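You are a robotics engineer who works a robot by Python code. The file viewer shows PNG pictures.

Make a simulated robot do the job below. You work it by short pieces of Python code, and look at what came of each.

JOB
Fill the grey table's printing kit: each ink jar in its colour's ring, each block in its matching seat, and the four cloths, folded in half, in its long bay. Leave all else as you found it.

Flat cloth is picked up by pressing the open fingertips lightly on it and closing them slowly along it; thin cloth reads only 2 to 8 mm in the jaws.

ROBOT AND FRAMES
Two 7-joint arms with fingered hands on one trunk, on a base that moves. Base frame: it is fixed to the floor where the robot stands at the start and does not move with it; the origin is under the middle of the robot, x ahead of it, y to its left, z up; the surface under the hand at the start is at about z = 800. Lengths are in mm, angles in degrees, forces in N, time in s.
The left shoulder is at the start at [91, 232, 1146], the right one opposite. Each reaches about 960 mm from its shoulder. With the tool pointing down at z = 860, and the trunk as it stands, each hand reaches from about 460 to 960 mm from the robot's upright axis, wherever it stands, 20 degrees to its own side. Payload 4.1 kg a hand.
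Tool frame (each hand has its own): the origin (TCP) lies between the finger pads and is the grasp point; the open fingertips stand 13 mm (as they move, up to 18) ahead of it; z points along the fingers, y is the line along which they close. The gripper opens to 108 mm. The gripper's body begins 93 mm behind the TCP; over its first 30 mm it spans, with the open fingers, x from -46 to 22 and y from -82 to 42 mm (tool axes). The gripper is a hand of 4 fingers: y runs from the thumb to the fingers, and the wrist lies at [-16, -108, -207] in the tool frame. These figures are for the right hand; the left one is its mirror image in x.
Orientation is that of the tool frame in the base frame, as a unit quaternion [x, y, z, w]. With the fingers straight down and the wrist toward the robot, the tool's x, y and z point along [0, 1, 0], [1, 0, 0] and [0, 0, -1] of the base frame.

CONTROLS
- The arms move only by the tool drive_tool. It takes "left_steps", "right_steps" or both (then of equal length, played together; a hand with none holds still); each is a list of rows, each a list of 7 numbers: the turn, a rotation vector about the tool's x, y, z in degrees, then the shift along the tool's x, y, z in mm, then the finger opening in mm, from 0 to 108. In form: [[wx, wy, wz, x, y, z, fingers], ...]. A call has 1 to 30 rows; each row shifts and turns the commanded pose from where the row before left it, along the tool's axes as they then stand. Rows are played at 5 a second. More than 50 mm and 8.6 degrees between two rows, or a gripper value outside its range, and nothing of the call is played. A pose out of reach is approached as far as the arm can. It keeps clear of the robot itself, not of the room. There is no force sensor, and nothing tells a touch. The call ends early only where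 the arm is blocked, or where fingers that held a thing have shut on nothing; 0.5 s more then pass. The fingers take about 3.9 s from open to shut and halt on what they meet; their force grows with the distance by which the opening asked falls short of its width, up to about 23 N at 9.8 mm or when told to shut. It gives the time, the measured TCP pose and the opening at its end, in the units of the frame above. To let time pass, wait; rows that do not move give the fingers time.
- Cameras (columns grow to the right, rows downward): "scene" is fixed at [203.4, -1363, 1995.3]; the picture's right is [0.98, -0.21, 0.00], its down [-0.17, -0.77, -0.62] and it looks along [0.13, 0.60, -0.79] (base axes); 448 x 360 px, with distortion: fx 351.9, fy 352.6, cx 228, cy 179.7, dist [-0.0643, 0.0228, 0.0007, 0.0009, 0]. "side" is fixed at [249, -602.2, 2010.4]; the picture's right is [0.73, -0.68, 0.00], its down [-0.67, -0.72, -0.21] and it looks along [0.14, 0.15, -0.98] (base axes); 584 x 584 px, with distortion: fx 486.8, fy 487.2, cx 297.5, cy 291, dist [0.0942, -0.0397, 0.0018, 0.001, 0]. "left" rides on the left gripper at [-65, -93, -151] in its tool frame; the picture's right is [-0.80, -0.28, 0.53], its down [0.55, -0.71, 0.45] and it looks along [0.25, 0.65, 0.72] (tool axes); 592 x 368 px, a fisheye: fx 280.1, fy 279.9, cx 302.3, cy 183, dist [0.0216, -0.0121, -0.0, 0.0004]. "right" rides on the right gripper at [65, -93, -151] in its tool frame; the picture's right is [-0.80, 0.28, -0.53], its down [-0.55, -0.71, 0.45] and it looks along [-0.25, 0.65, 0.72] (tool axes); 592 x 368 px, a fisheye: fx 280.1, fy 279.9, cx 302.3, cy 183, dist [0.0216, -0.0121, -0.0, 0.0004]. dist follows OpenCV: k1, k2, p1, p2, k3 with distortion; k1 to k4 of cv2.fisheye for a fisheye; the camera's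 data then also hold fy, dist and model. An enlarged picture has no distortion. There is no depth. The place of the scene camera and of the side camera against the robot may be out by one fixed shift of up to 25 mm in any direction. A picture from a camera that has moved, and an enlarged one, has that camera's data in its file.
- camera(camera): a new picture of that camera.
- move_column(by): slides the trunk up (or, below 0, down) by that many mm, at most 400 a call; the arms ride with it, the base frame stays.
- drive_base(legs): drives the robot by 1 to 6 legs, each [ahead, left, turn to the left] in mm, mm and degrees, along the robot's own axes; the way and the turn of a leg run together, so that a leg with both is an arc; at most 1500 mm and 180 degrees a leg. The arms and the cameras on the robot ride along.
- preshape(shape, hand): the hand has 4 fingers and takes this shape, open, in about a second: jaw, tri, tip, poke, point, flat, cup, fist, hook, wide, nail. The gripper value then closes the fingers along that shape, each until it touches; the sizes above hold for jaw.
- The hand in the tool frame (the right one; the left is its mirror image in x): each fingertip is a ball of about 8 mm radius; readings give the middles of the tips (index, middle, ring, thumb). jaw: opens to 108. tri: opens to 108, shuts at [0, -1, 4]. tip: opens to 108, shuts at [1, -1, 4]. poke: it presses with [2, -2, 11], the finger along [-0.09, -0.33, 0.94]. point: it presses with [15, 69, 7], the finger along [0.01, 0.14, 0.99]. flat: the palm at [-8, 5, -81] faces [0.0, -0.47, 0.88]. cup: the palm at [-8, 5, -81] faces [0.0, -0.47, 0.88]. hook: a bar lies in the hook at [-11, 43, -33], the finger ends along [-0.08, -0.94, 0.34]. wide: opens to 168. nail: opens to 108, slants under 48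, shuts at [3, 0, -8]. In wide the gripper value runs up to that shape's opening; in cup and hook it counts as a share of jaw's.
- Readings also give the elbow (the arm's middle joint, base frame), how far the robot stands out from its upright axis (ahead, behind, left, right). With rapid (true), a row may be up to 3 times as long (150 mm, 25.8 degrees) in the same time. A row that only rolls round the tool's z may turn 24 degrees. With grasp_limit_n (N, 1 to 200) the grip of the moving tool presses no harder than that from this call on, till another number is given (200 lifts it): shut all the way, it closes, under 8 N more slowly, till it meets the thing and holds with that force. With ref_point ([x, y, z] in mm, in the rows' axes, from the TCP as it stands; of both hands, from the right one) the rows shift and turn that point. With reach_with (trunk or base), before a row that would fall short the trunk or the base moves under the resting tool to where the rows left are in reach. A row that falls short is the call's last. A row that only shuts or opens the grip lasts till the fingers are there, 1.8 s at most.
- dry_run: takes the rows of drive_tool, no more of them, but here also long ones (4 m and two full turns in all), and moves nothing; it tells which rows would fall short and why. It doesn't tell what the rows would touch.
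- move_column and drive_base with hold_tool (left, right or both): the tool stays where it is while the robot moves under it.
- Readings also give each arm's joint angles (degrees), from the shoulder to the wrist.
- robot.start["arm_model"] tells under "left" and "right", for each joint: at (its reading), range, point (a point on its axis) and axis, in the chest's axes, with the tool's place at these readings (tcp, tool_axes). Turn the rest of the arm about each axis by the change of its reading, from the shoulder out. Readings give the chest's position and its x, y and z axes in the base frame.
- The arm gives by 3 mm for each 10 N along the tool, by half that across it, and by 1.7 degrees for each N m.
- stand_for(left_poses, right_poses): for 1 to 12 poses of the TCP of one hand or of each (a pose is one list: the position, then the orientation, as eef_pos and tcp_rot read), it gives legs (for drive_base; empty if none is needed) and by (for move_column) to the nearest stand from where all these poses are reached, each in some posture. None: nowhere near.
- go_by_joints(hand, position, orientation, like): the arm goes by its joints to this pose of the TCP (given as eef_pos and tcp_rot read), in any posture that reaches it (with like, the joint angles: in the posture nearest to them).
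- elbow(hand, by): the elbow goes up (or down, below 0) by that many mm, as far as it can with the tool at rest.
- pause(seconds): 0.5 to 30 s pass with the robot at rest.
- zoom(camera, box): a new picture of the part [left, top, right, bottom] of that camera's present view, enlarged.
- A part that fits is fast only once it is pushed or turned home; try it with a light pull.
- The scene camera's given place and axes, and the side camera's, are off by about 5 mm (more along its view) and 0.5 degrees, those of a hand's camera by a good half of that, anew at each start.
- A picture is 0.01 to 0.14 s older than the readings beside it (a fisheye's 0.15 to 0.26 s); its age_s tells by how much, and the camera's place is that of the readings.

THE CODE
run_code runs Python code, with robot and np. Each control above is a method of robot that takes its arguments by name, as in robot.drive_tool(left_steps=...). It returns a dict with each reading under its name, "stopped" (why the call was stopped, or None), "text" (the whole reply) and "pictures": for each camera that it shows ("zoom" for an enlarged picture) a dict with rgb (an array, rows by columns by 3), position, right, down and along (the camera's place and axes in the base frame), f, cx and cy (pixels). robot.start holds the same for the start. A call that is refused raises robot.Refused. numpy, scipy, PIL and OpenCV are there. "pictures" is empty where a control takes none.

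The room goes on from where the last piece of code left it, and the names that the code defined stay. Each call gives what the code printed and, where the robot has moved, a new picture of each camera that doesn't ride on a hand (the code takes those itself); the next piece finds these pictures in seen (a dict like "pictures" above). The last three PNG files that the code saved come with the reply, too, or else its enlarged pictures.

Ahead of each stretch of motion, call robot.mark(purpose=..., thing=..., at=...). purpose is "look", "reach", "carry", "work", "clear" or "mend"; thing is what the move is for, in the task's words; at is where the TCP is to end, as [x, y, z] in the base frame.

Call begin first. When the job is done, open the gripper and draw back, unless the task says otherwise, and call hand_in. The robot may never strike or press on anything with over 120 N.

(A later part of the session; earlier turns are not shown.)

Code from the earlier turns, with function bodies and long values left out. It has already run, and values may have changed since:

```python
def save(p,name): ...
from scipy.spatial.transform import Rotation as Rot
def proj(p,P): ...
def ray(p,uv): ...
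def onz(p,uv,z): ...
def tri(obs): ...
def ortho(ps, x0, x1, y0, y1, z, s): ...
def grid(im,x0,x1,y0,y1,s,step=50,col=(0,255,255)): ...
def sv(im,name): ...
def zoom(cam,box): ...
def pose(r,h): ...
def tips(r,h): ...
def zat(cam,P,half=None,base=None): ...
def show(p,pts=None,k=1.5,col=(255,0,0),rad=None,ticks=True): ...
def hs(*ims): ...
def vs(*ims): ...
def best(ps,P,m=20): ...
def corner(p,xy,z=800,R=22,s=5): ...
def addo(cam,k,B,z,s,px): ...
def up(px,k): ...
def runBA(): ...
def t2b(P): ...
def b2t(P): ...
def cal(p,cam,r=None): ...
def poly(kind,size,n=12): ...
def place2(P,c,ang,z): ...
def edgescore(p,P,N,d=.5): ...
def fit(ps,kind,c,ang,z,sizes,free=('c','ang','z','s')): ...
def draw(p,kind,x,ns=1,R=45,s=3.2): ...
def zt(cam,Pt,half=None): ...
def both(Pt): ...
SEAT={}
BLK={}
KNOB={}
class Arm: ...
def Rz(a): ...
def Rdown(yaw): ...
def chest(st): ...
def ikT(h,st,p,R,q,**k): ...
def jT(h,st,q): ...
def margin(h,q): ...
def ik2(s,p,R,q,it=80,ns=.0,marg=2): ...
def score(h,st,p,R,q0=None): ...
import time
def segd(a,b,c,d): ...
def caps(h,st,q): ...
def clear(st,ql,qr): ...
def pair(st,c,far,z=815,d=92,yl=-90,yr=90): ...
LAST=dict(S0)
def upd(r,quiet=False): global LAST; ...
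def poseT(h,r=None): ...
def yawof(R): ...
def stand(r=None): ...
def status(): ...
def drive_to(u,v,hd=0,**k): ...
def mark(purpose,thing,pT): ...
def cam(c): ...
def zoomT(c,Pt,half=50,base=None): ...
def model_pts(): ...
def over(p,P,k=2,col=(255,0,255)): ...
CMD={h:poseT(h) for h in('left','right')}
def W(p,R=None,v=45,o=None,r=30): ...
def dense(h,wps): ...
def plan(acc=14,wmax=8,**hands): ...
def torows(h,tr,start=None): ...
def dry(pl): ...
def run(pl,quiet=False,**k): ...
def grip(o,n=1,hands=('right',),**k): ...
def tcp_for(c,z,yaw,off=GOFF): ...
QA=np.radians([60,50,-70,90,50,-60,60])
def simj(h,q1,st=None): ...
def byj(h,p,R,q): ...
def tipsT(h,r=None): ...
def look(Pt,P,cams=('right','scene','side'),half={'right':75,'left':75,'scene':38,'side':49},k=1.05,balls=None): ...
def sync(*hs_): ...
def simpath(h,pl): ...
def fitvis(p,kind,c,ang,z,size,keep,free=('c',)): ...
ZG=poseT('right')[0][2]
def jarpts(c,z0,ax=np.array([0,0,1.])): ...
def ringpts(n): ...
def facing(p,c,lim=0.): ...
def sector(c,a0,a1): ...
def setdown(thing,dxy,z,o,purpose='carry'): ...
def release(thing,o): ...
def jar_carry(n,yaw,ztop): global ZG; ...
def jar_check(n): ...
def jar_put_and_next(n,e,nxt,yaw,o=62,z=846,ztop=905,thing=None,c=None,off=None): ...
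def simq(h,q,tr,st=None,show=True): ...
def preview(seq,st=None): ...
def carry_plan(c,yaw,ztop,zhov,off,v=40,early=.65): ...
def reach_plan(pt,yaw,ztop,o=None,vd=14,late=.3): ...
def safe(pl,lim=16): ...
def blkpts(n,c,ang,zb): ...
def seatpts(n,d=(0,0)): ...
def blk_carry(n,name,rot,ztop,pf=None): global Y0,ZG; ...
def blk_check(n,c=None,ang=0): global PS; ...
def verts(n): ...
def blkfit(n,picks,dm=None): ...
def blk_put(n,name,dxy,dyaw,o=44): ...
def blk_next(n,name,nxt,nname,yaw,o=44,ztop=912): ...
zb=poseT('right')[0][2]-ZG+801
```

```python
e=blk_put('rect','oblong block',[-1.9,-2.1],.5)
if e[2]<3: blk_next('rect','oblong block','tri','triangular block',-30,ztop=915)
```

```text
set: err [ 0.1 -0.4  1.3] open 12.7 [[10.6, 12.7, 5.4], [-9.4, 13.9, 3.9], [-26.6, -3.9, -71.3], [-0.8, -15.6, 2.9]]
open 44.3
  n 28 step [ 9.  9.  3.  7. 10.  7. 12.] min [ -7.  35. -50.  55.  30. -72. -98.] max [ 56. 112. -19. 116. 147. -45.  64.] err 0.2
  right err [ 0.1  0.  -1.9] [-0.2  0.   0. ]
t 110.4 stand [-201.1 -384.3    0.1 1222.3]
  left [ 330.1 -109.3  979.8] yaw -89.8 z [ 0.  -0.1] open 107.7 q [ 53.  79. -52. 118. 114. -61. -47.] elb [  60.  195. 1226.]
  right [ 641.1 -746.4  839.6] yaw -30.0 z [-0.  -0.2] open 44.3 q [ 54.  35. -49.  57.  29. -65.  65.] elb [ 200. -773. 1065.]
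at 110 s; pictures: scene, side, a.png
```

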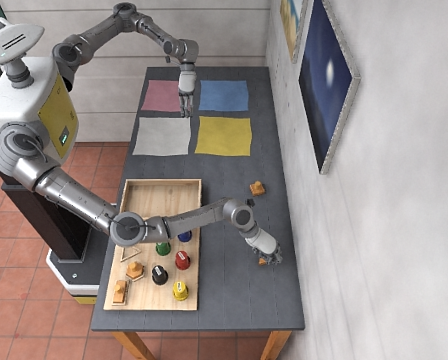

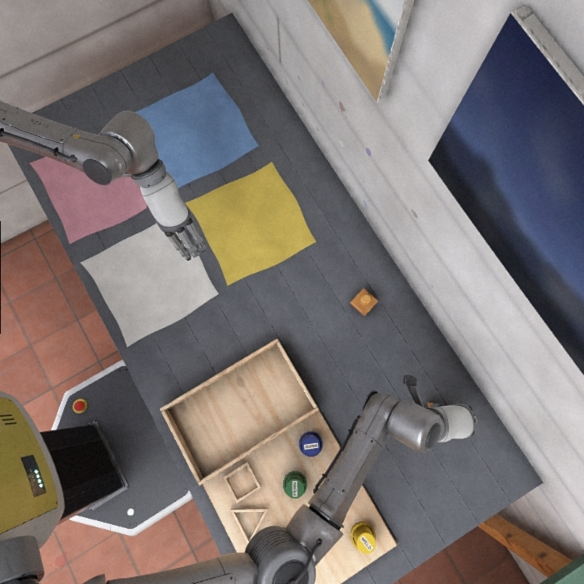

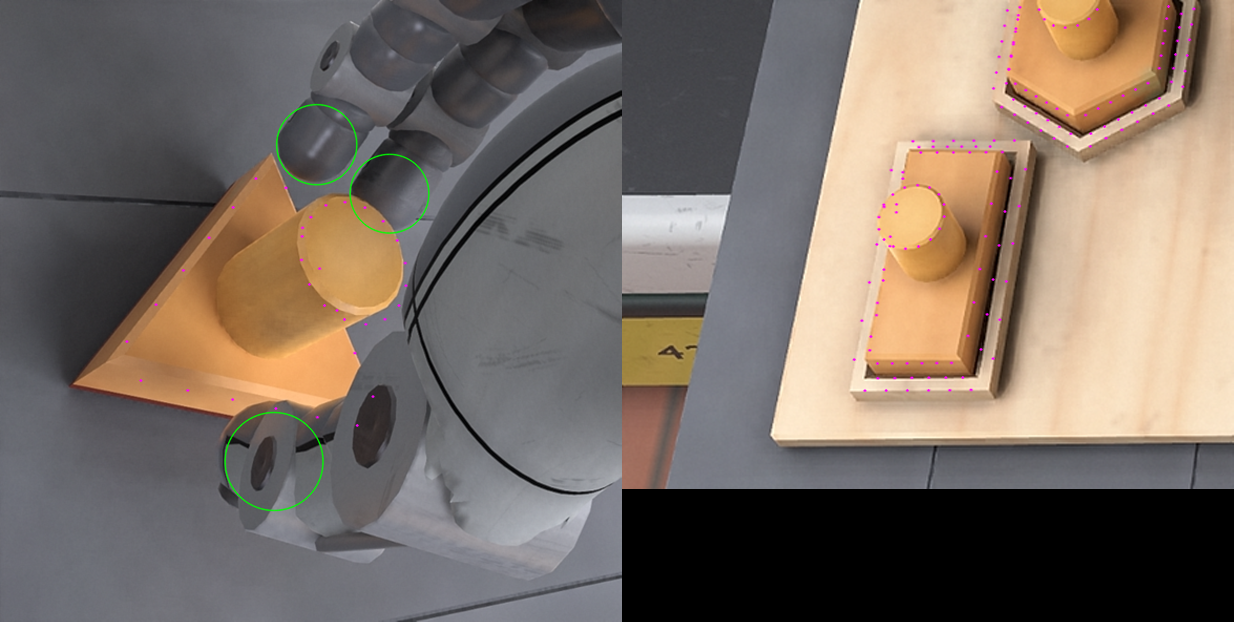

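```python
KOFF=np.array([0.3,0,0]);DM=np.array([-1.,-2.3])
blk_carry('tri','triangular block',120+SEAT['tri'][2]-BLK['tri'][2],928)
```

```text
grip 16.7 [[7.7, 15.7, 3.5], [-8.3, 12.9, 3.6], [-26.7, -7.0, -65.0], [-0.4, -16.4, 3.0]]
  n 33 step [6. 5. 2. 8. 6. 5. 9.] min [ 11.  35. -49.  56.  29. -79. -69.] max [ 57.  94. -28. 136. 118. -56.  65.] err 0.2
  right err [-1.1 -0.1 -0.1] [ 0.2  0.3 -0. ]
  right err [-0.6 -0.   0.2] [ 0.2  0.3 -0. ]
t 120.1 stand [-201.1 -384.3    0.1 1219.8]
  left [ 330. -110.  980.] yaw -89.8 z [ 0.  -0.1] open 107.7 q [ 53.  79. -52. 118. 115. -61. -47.] elb [  61.  194. 1224.]
  right [ 148.4 -721.   869. ] yaw 103.1 z [-0.3  0.2] open 15.7 q [ 11.  90. -33. 135. 110. -55. -69.] elb [  -72. -1005.  1213.]
[[9.6, 15.9, 3.9], [-9.0, 12.7, 3.8], [-27.6, -4.6, -71.1], [-0.4, -16.4, 3.0]]
at 120 s; pictures: scene, side, a.png
```

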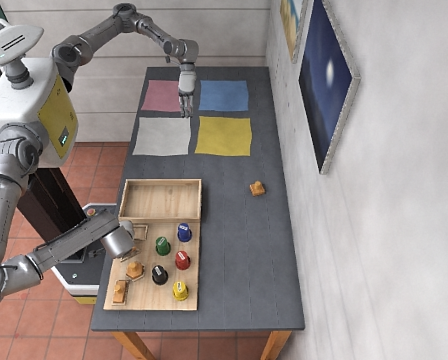

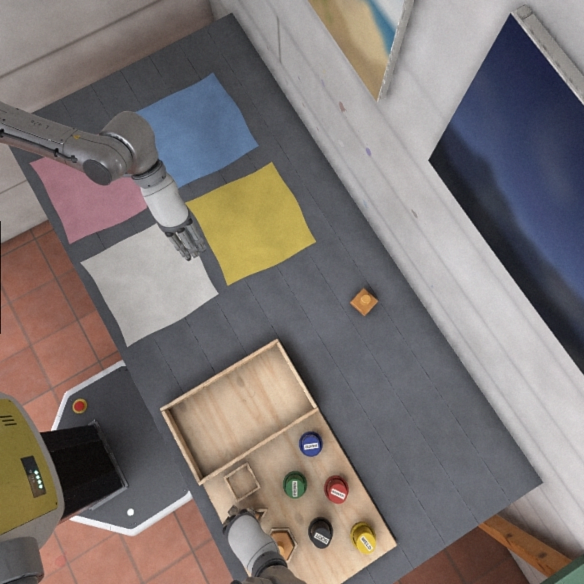

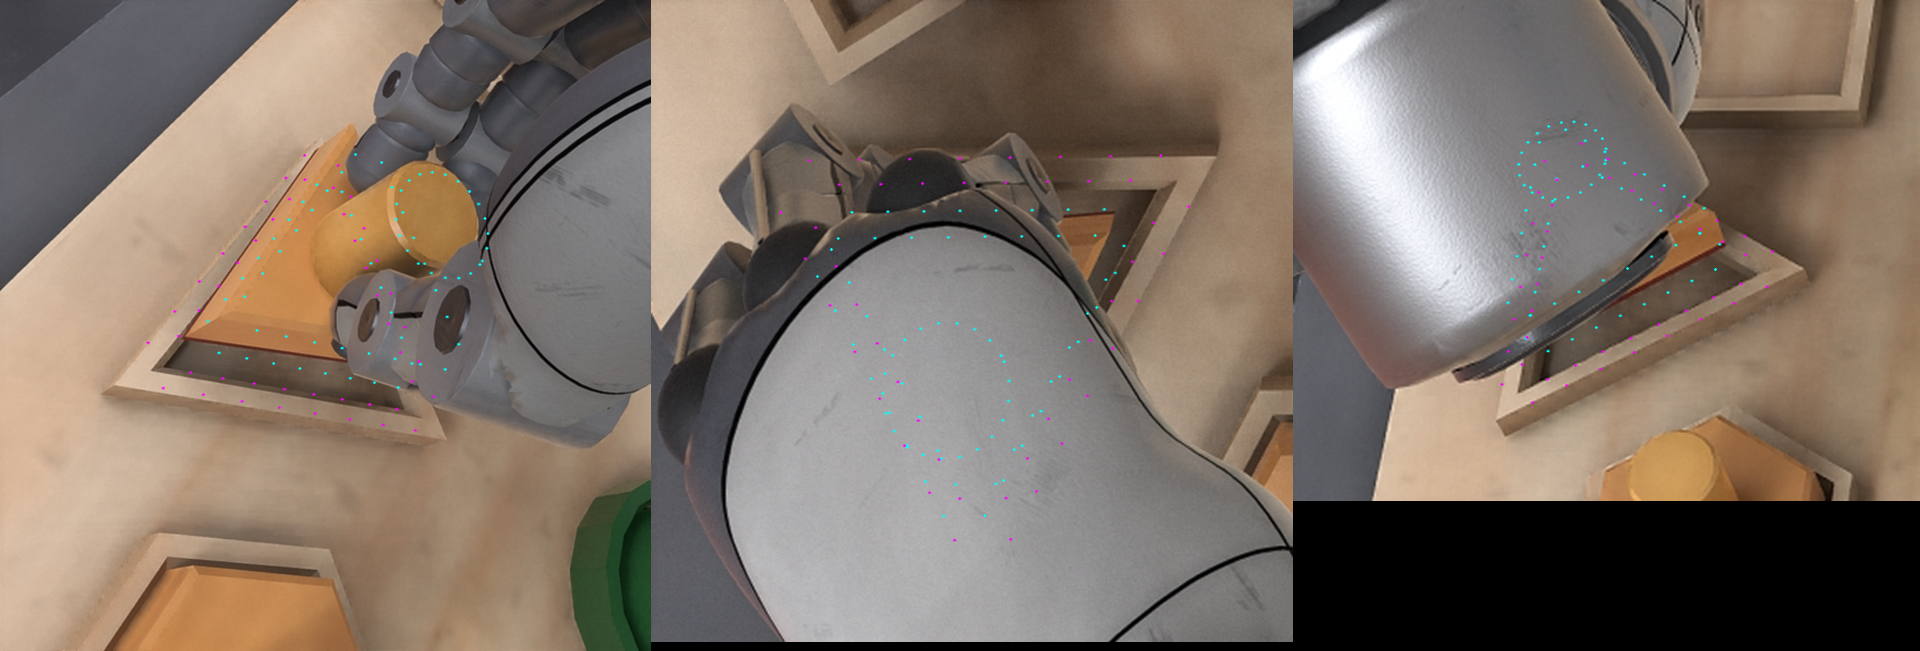

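```python
zb=poseT('right')[0][2]-ZG+801;c=SEAT['tri'][:2]
print('model inner',verts('tri')*19.83/BLK['tri'][4],'block',verts('tri'))
print('seat in hand cam',onz(PS['right'],[up(p,1.1) for p in [(152,369),(112,386),(400,407),(300,392)]],822.8)[:,:2]-c)
for z in(zb+1,zb+2.5):
    print('hand',onz(PS['right'],[up(p,1.1) for p in [(185,338),(345,359),(316,150)]],z)[:,:2]-c)
    print('side',onz(PS['side'],up((1115-651,212),1.1),z)[:,:2]-c,'scene',onz(PS['scene'],[up((1724-1293,245),1.4),up((1618-1293,301),1.4)],z)[:,:2]-c)
```

```text
model inner [[ 39.7   0. ]
 [-19.8  34.3]
 [-19.8 -34.3]] block [[ 34.1   0. ]
 [-17.1  29.5]
 [-17.1 -29.5]]
seat in hand cam [[-20.5 -37.5]
 [-24.8 -45.4]
 [ 32.1  -5.4]
 [  9.3 -19.4]]
hand [[-20.3 -31.3]
 [ 11.6 -10.2]
 [-24.3  26.9]]
side [[29.   2.2]] scene [[ 28.9   2.6]
 [  4.3 -12.9]]
hand [[-20.5 -31.9]
 [ 11.2 -11. ]
 [-24.5  25.8]]
side [[29.3  2.4]] scene [[ 29.3   1.9]
 [  4.8 -13.7]]
at 120 s; pictures: none, as the robot has not moved
```

```python
sync('right');p0,R0=CMD['right']
mark('carry','triangular block',np.r_[p0[:2]+[4.3,-.8],ZG+10.5])
r=run(plan(right=[W(p0+[4.3,-.8,-4],Rz(-3)@R0,v=8)]))
blk_check('tri',c=SEAT['tri'][:2]+DM)
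```

```text
right err [-0.2  0.1  0.2] [-0.   0.   0.2]
t 121.2 stand [-201.1 -384.3    0.1 1219.8]
  left [ 330.1 -110.   979.9] yaw -89.8 z [ 0.  -0.1] open 107.7 q [ 53.  79. -52. 118. 115. -61. -47.] elb [  62.  194. 1223.]
  right [ 152.5 -721.7  865.2] yaw 100.3 z [-0.3  0.2] open 15.7 q [ 11.  90. -33. 135. 109. -53. -67.] elb [  -73. -1005.  1212.]
at 121 s; pictures: scene, side, a.png
```

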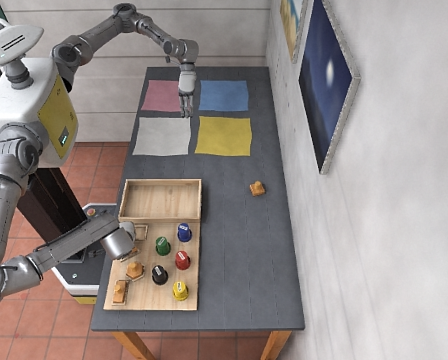

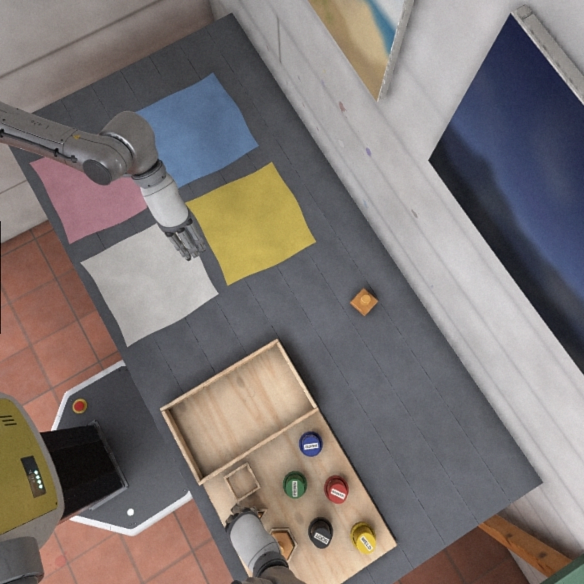

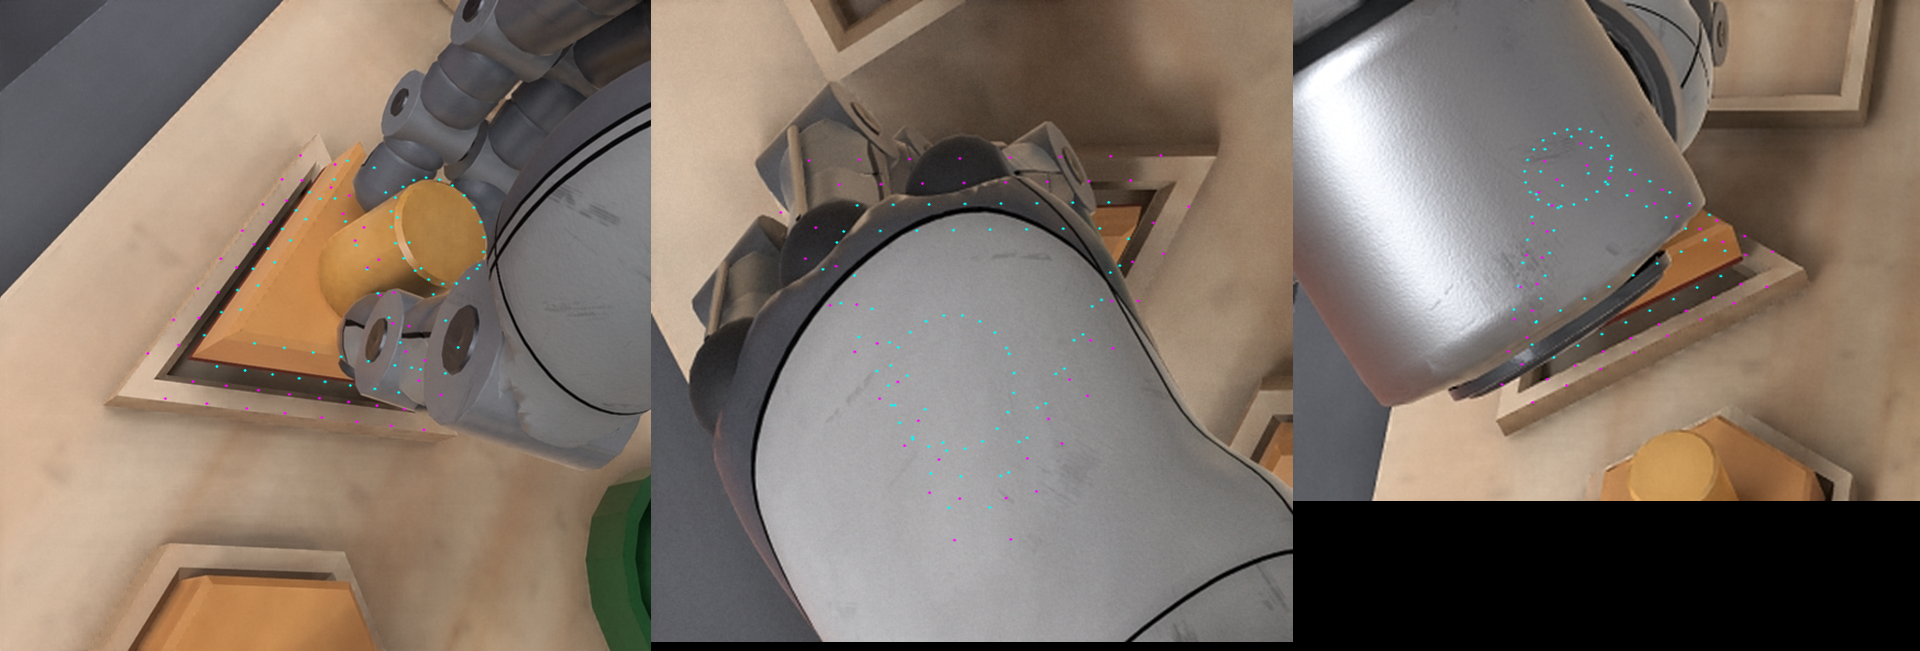

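```python
e=blk_put('tri','triangular block',[.3,-.3],0)
def sq_plan(c,yaw,ztop,zhov,off):
    p0=CMD['right'][0];pt=tcp_for(c,zhov,yaw,off)
    return plan(right=[W([p0[0],p0[1],ztop+15],None,v=22,r=(20,35)),W([330,-575,ztop+20],yaw,v=40,r=60),W([pt[0],pt[1],ztop-8],yaw,v=30,r=(30,14)),W(pt,v=14)])
keep=CMD['right']
for y0 in(15,25,35):
    CMD['right']=keep;print(y0)
    pl=reach_plan(tcp_for(KNOB['sq'],842,y0,KOFF),y0,912);q=simq('right',np.radians(LAST['right_joint angles']),pl['right'])[-1];CMD['right']=pl['right'][-1][:2]
    pl=sq_plan(SEAT['sq'][:2],y0+74,905,855,KOFF);q=simq('right',q,pl['right'])[-1];print(np.degrees(q))
CMD['right']=keep
```

```text
set: err [-0.4 -0.4  0.7] open 15.9 [[9.6, 15.9, 3.9], [-9.0, 12.7, 3.8], [-27.6, -4.6, -71.1], [-0.4, -16.4, 3.0]]
15
  n 25 step [6. 7. 3. 8. 7. 4. 9.] min [ 10.  18. -55.  57.  38. -70. -67.] max [ 63.  94. -30. 135. 115. -53.  38.] err 0.3
  n 24 step [4. 5. 1. 8. 6. 3. 8.] min [ 16.  18. -55.  57.  38. -65. -37.] max [ 63.  83. -38. 142.  94. -50.  38.] err 0.2
[ 16.2  79.5 -40.8 139.7  86.2 -49.9 -36.8]
25
  n 23 step [6. 7. 3. 9. 7. 5. 9.] min [ 10.  19. -55.  56.  47. -70. -67.] max [ 64.  94. -30. 135. 115. -52.  25.] err 0.2
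  n 24 step [4. 4. 1. 8. 6. 3. 7.] min [ 19.  19. -55.  56.  47. -71. -48.] max [ 64.  80. -37. 139. 100. -52.  26.] err 0.3
[ 19.4  77.5 -40.5 137.2  93.6 -56.5 -48.2]
35
  n 23 step [6. 7. 3. 9. 6. 4. 8.] min [ 10.  19. -55.  53.  57. -71. -67.] max [ 65.  94. -30. 135. 115. -50.  11.] err 0.3
  n 24 step [4. 4. 1. 7. 5. 3. 7.] min [ 22.  19. -55.  53.  57. -77. -58.] max [ 65.  77. -37. 137. 104. -50.  12.] err 0.3
[ 22.   74.9 -40.3 134.8  98.5 -63.7 -57.6]
at 122 s; pictures: scene, side
```

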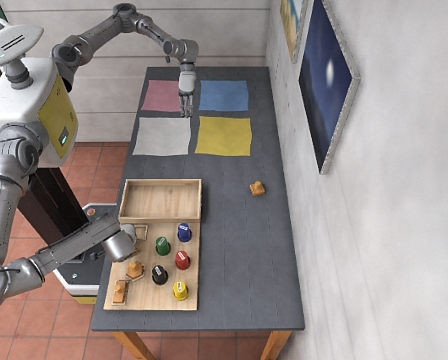

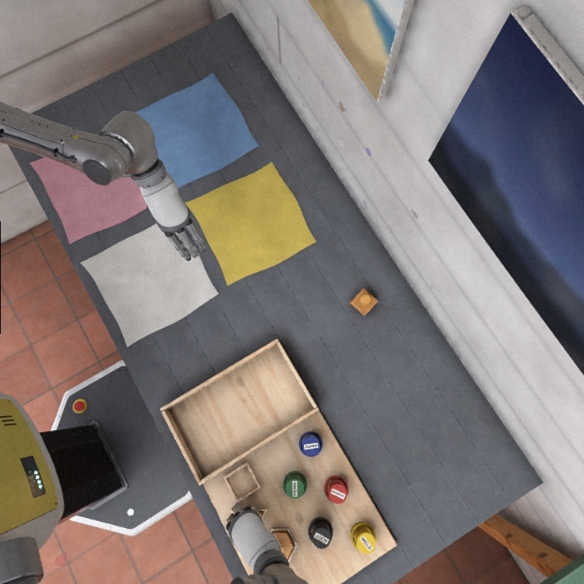

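```python
blk_next('tri','triangular block','sq','square block',32)
```

```text
open 43.5
  n 23 step [6. 7. 3. 9. 6. 4. 8.] min [ 10.  19. -55.  54.  54. -71. -68.] max [ 65.  94. -30. 135. 115. -50.  15.] err 0.3
  right err [ 2.  -2.2  1.5] [-0.2 -0.1 -0.1]
t 129.5 stand [-201.1 -384.3    0.1 1221.4]
  left [ 330.2 -108.7  979.6] yaw -89.8 z [ 0.  -0.2] open 107.7 q [ 53.  79. -52. 118. 114. -61. -46.] elb [  60.  195. 1225.]
  right [ 634.3 -438.6  843. ] yaw 31.9 z [ 0.1 -0.2] open 43.7 q [ 62.  20. -54.  56.  52. -51.  13.] elb [ 239. -662. 1075.]
at 130 s; pictures: scene, side, a.png
```

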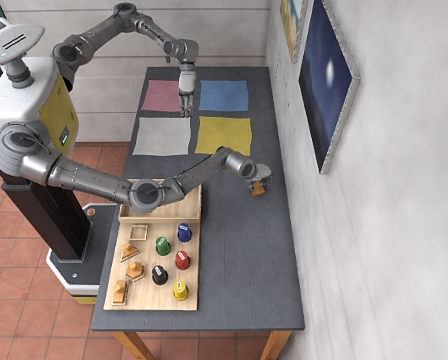

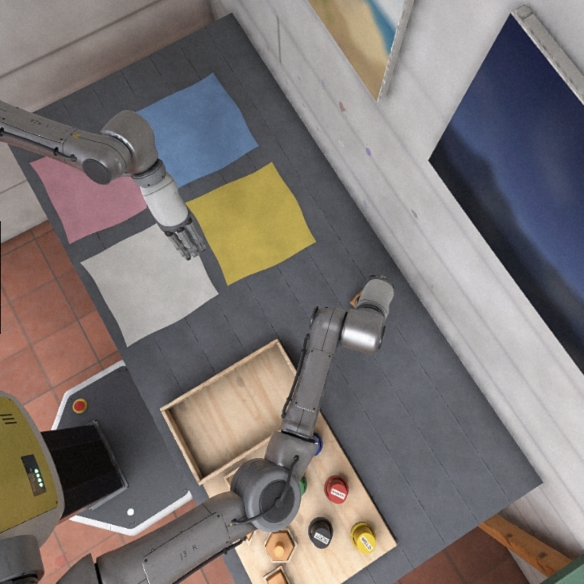

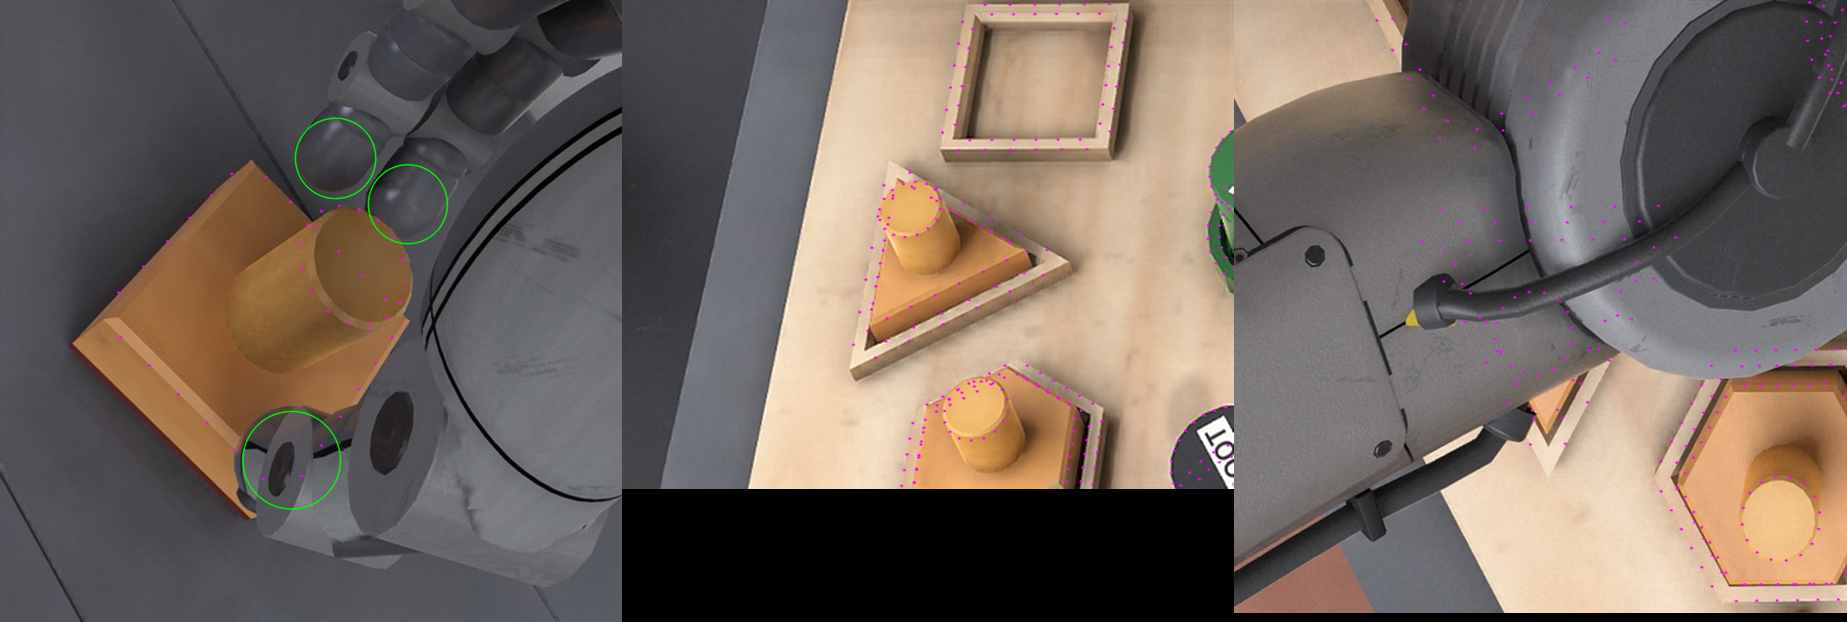

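```python
KOFF=np.array([0.8,0,0]);DM=np.array([-1.,-2.])
blk_carry('sq','square block',90+SEAT['sq'][2]-BLK['sq'][2],908,pf=sq_plan)
```

```text
grip 14.6 [[9.1, 16.6, 4.1], [-9.0, 11.3, 3.8], [-27.1, -7.3, -65.8], [0.0, -15.3, 3.4]]
  n 24 step [4. 4. 1. 7. 5. 2. 6.] min [ 21.  20. -54.  55.  53. -75. -54.] max [ 65.  78. -36. 138. 103. -51.  15.] err 0.3
  right err [ 0.1  0.7 -1.9] [-0.1 -0.3  0.1]
t 137.7 stand [-201.1 -384.3    0.1 1222.6]
  left [ 330.3 -109.7  979.9] yaw -89.8 z [ 0.  -0.1] open 107.7 q [ 53.  79. -52. 118. 114. -61. -47.] elb [  61.  194. 1225.]
  right [ 174.2 -643.1  869.9] yaw 106.0 z [ 0.3 -0.1] open 11.9 q [ 21.  77. -38. 138.  98. -62. -54.] elb [ -20. -986. 1141.]
[[9.7, 17.5, 5.0], [-9.0, 8.6, 4.5], [-28.7, -5.4, -71.4], [0.2, -13.2, 3.3]]
at 138 s; pictures: scene, side, a.png
```

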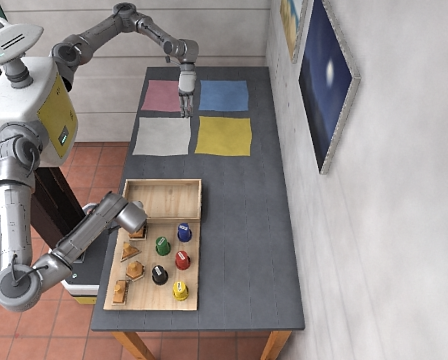

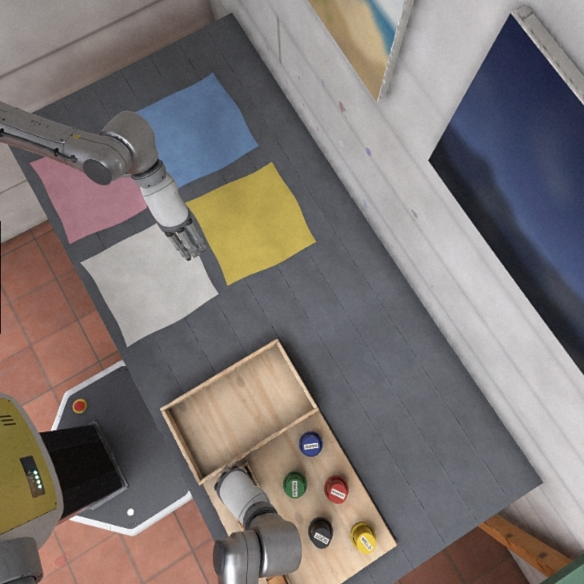

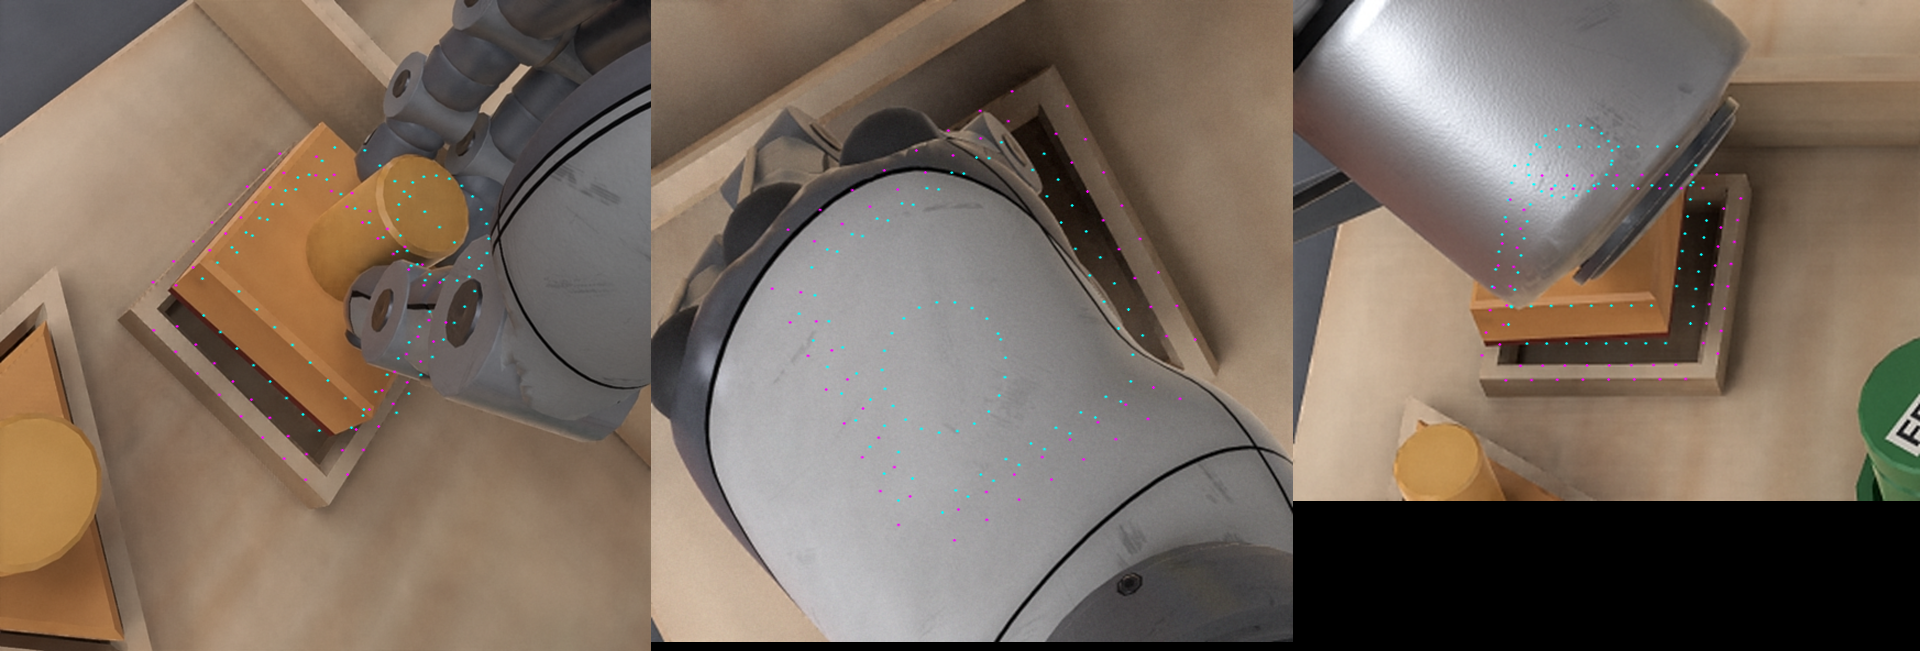

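```python
zb=poseT('right')[0][2]-ZG+801;c=SEAT['sq'][:2]
print('seat in hand cam',onz(PS['right'],[up(p,1.1) for p in [(129,310),(158,305),(325,497),(327,471)]],822.8)[:,:2]-c)
print('hand',onz(PS['right'],[up(p,1.1) for p in [(171,287),(336,432)]],zb+2)[:,:2]-c,onz(PS['right'],[up(p,1.1) for p in [(203,262),(374,410),(321,123)]],zb+19)[:,:2]-c)
print('scene',onz(PS['scene'],[up((1483-1293,340),1.4),up((1667-1293,331),1.4)],zb+2)[:,:2]-c)
x=blkfit('sq',[('right',(171,287)),('right',(336,432)),('right',(203,262)),('right',(374,410)),('right',(321,123)),('right',(424,205)),('scene',(1483,340)),('scene',(1667,331)),('scene',(1471,307))])
```

```text
seat in hand cam [[-31.2 -33.7]
 [-27.4 -28.5]
 [ 28.6 -32.6]
 [ 25.7 -28.2]]
hand [[-28.5 -26.7]
 [ 20.1 -23.6]] [[-28.3 -25.7]
 [ 19.  -22.1]
 [-30.9  19.7]]
scene [[-29.  -23.3]
 [ 18.7 -20.8]]
idx [np.int64(2), np.int64(3), np.int64(6), np.int64(7), np.int64(5), np.int64(8), np.int64(2), np.int64(3), np.int64(6)] res [0.3 0.5 0.6 0.8 1.1 1.3 1.1 0.9 0.5]
block-seat [-5.1  0. ] dz 0.5 tilt/turn [-2.4 -0.6  3. ]
at 138 s; pictures: none, as the robot has not moved
```

```python
sync('right');p0,R0=CMD['right']
mark('carry','square block',np.r_[p0[:2]+[5.3,-.4],ZG+10.5])
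r=run(plan(right=[W(p0+[5.3,-.4,-1.5],Rz(-3)@R0,v=8)]));print(r['right_fingertips'])
blk_check('sq',c=SEAT['sq'][:2]+DM)
```

```text
right err [-0.   0.2  0.7] [-0.   0.2 -0.1]
t 138.8 stand [-201.1 -384.3    0.1 1222.7]
  left [ 330.2 -109.8  979.9] yaw -89.8 z [ 0.  -0.1] open 107.7 q [ 53.  79. -52. 118. 114. -61. -47.] elb [  61.  194. 1225.]
  right [ 179.5 -643.3  869.1] yaw 102.9 z [ 0.  -0.1] open 12.7 q [ 21.  77. -38. 137.  97. -60. -51.] elb [ -21. -986. 1140.]
[[10.5, 16.1, 3.7], [-10.2, 8.3, 2.5], [-28.7, -5.4, -71.4], [0.2, -13.2, 3.3]]
at 139 s; pictures: scene, side, a.png
```

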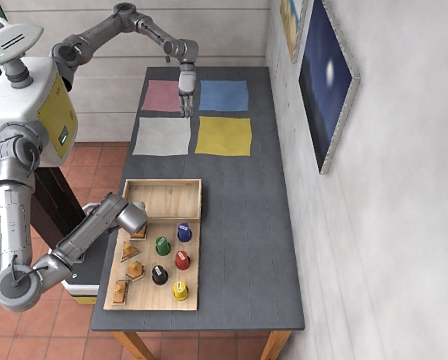

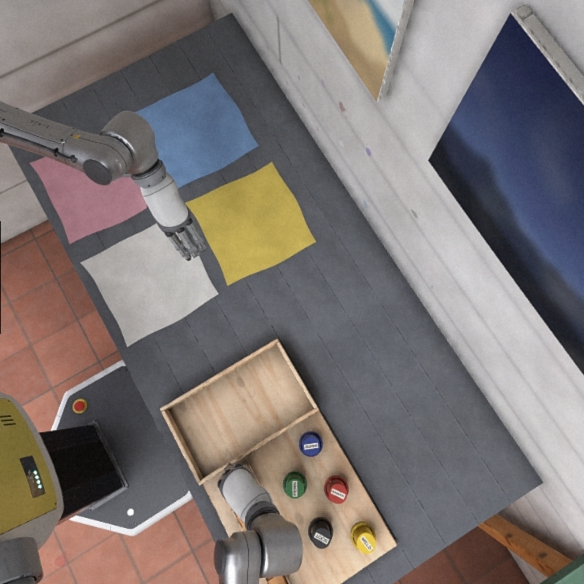

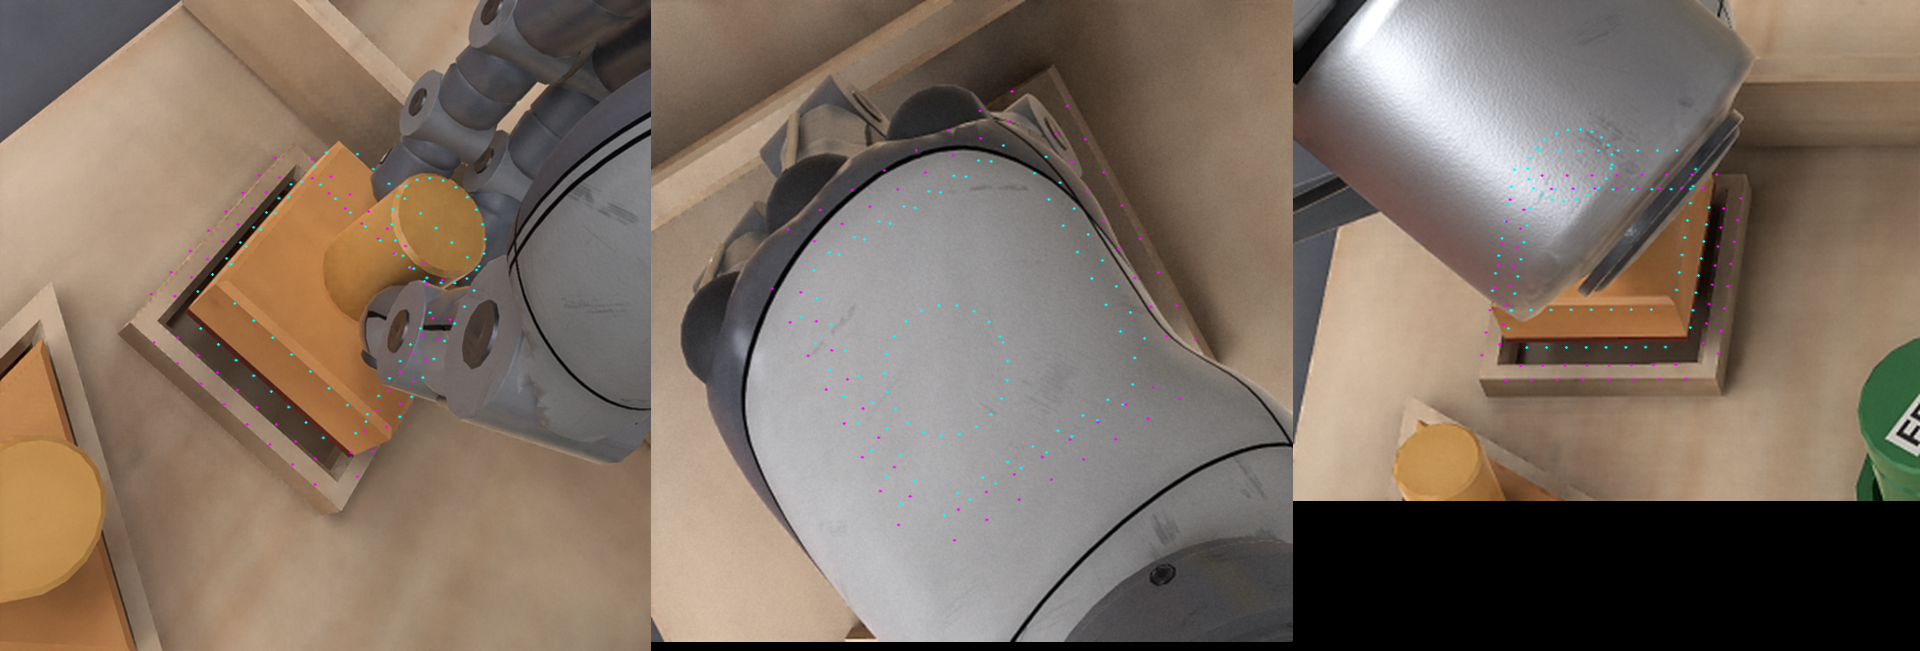

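```python
e=blk_put('sq','square block',[.3,-.8],0)
if e[2]<3:
    release('square block',36);BLK['sq'][:4]=[*SEAT['sq'][:2],0,832];KNOB['sq'][:4]=[*SEAT['sq'][:2],0,864.5]
SC2=[cal(zoom('scene',[x,y,x+80,y+64]),'scene') for x in (115,180) for y in (65,110,165)]
SI2=[cal(zoom('side',[x,y,x+120,y+120]),'side') for x in range(10,230,100) for y in range(60,400,100)]
B=(40,680,-620,360)
sv(hs(grid(ortho(SI2,*B,802.6,1.4),*B,1.4,50),grid(ortho(SC2,*B,802.6,1.4),*B,1.4,50)),'a.png')
```

```text
set: err [-0.1 -0.4  0.7] open 13.2 [[10.1, 15.7, 4.4], [-10.2, 8.3, 2.5], [-28.7, -5.4, -71.4], [0.5, -15.4, 2.6]]
open 36.5
at 141 s; pictures: scene, side, a.png
```

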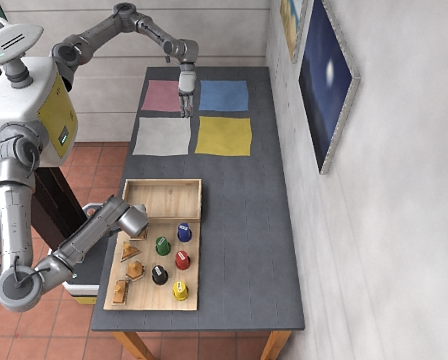

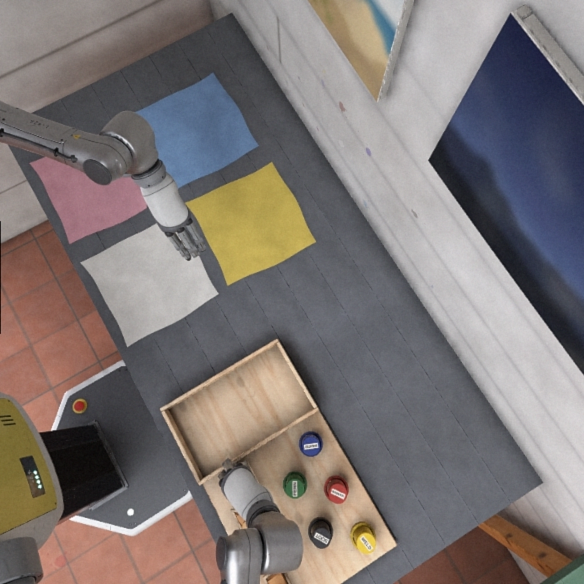

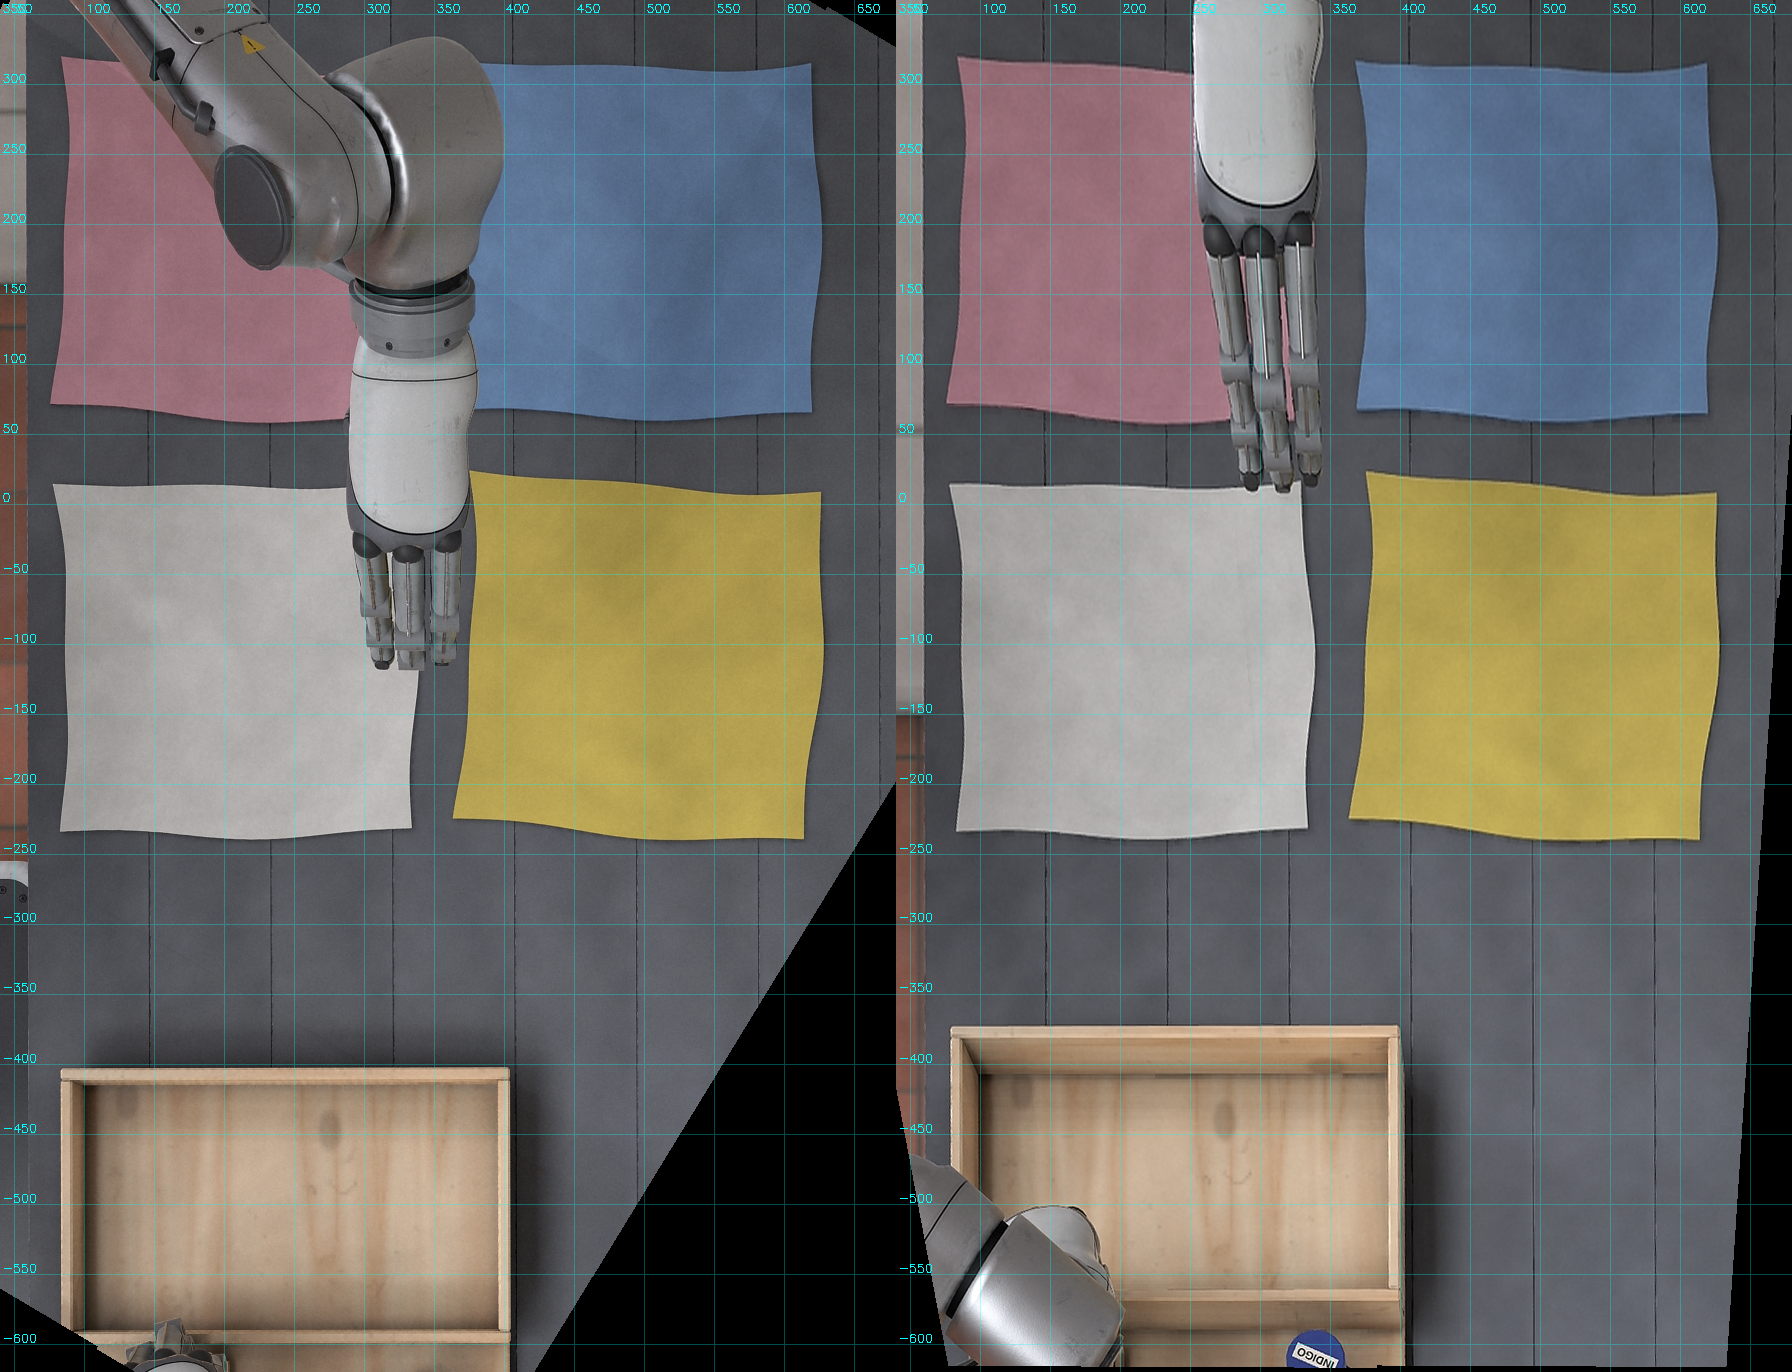

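```python
CLO={'white':((213,-110.8),-.4),'yellow':((501.5,-109.5),-3.6),'pink':((212,188),-2.8),'blue':((501.5,189.3),-.9)}
HD=88
def Rx(a): return Rot.from_euler('x',a,degrees=True).as_matrix()
def pp(c,z,ang=0,tilt=0,d=None,**k):
    d=HD if d is None else d;e=Rz(ang)[:,0]*d;c=np.r_[c[:2],z]
    return W(c+e,Rz(ang)@Rx(tilt)@Rdown(-90),**k),W(c-e,Rz(ang)@Rx(tilt)@Rdown(90),**k)
print((Rx(20)@Rdown(90))[:,2])
def pplan(ws,**k): return plan(left=[w[0] for w in ws],right=[w[1] for w in ws],**k)
BU=249.3
def lay_ws(n,dz=0):
    c,a=CLO[n]
    return [pp(c,945,a,v=25,r=30),pp((BU,-330),940,0,v=35,r=50),pp((BU,-450),905,0,8,v=20,r=40),pp((BU,-530),842+dz,0,20,v=14)]
def evalstand(n,st,ws=None,q0=None,start=None):
    keep=dict(CMD);c,a=CLO[n];g=start or pp(c,812,a);CMD['left']=(g[0]['p'],g[0]['R']);CMD['right']=(g[1]['p'],g[1]['R'])
    pl=pplan(ws or lay_ws(n));CMD.update(keep);Q={};out=[]
    for h,w in zip(('left','right'),g):
        s,q=score(h,st,w['p'],w['R'],QA) if q0 is None else (1,q0[h])
        if s<0: return None
        Qh=[q]
        for x,R,o in pl[h][::2]+pl[h][-1:]:
            q,e=ikT(h,st,x,R,q,it=25);Qh.append(q)
            if e>1: return None
        Q[h]=np.array(Qh);D=np.degrees(Q[h])
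        out+=[int(min(min(margin(h,q).min() for q in Qh),D[:,3].min()-25)),int(np.abs(D[:,5]).min()),int(np.abs(np.diff(D,axis=0)).max())]
    cl=np.array([clear(st,a,b) for a,b in zip(Q['left'][::2],Q['right'][::2])]).min(0)
    return out,cl.tolist()
t0=time.time()
for n in('white','yellow'):
    for z in(1222,1300):
        for u in(-130,-170,-210):
            print(n,z,u,[(v,evalstand(n,(u,v,0,z))) for v in(-190,-240,-290)])
print(time.time()-t0)
```

```text
[ 0.   0.3 -0.9]
white 1222 -130 [(-190, None), (-240, None), (-290, None)]
white 1222 -170 [(-190, None), (-240, ([11, 44, 10, 2, 3, 38], [82, 39, 279])), (-290, ([11, 43, 10, 2, 2, 35], [82, 39, 303]))]
white 1222 -210 [(-190, None), (-240, ([10, 46, 11, 2, 3, 40], [82, 79, 293])), (-290, ([19, 46, 9, 2, 1, 40], [82, 79, 317]))]
white 1300 -130 [(-190, None), (-240, ([9, 39, 10, 2, 4, 39], [82, 5, 279])), (-290, ([9, 37, 10, 2, 4, 24], [82, 5, 303]))]
white 1300 -170 [(-190, None), (-240, ([8, 40, 11, 2, 3, 26], [82, 45, 292])), (-290, ([16, 39, 9, 2, 1, 26], [82, 45, 316]))]
white 1300 -210 [(-190, None), (-240, None), (-290, ([15, 43, 9, 2, 17, 25], [82, 85, 331]))]
yellow 1222 -130 [(-190, None), (-240, None), (-290, None)]
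yellow 1222 -170 [(-190, None), (-240, None), (-290, None)]
yellow 1222 -210 [(-190, None), (-240, None), (-290, None)]
yellow 1300 -130 [(-190, None), (-240, ([9, 63, 13, 2, 1, 49], [82, 61, 91])), (-290, ([17, 64, 14, 2, 1, 46], [82, 58, 91]))]
yellow 1300 -170 [(-190, None), (-240, None), (-290, None)]
yellow 1300 -210 [(-190, None), (-240, None), (-290, None)]
3.922910451889038
at 141 s; pictures: none, as the robot has not moved
```

```python
import itertools
t0=time.time();RES={}
for hd,u,v,z in itertools.product((-15,-25,-35),(-140,-190,-240),(-50,-130,-210,-290),(1222,)):
    st=(u,v,hd,z);RES[st]={n:evalstand(n,st) for n in CLO}
    ok={n:r for n,r in RES[st].items() if r and min(r[0][0],r[0][3])>4}
    if ok: print(st,ok)
print(time.time()-t0)
```

```text
(-240, -210, -15, 1222) {'white': ([14, 38, 10, 9, 45, 12], [82, 97, 285])}
(-240, -290, -15, 1222) {'white': ([14, 36, 11, 10, 40, 11], [82, 79, 329])}
(-140, -50, -25, 1222) {'yellow': ([13, 53, 15, 6, 54, 11], [82, 189, 91])}
(-190, -130, -25, 1222) {'yellow': ([23, 58, 13, 10, 56, 15], [82, 196, 91])}
(-190, -210, -25, 1222) {'yellow': ([16, 56, 13, 7, 52, 17], [82, 162, 91])}
(-240, -130, -25, 1222) {'white': ([8, 33, 11, 14, 51, 12], [82, 112, 261])}
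(-240, -210, -25, 1222) {'white': ([7, 27, 11, 16, 50, 10], [82, 78, 299])}
(-240, -290, -25, 1222) {'white': ([9, 24, 16, 17, 48, 9], [82, 71, 350])}
(-140, -50, -35, 1222) {'yellow': ([18, 46, 14, 14, 58, 13], [82, 199, 91])}
(-140, -130, -35, 1222) {'yellow': ([8, 47, 16, 9, 55, 14], [82, 174, 91])}
(-190, -50, -35, 1222) {'yellow': ([25, 54, 13, 11, 63, 15], [82, 176, 91])}
(-240, -50, -35, 1222) {'white': ([6, 31, 18, 19, 51, 11], [82, 140, 252])}
15.29707145690918
at 141 s; pictures: none, as the robot has not moved
```

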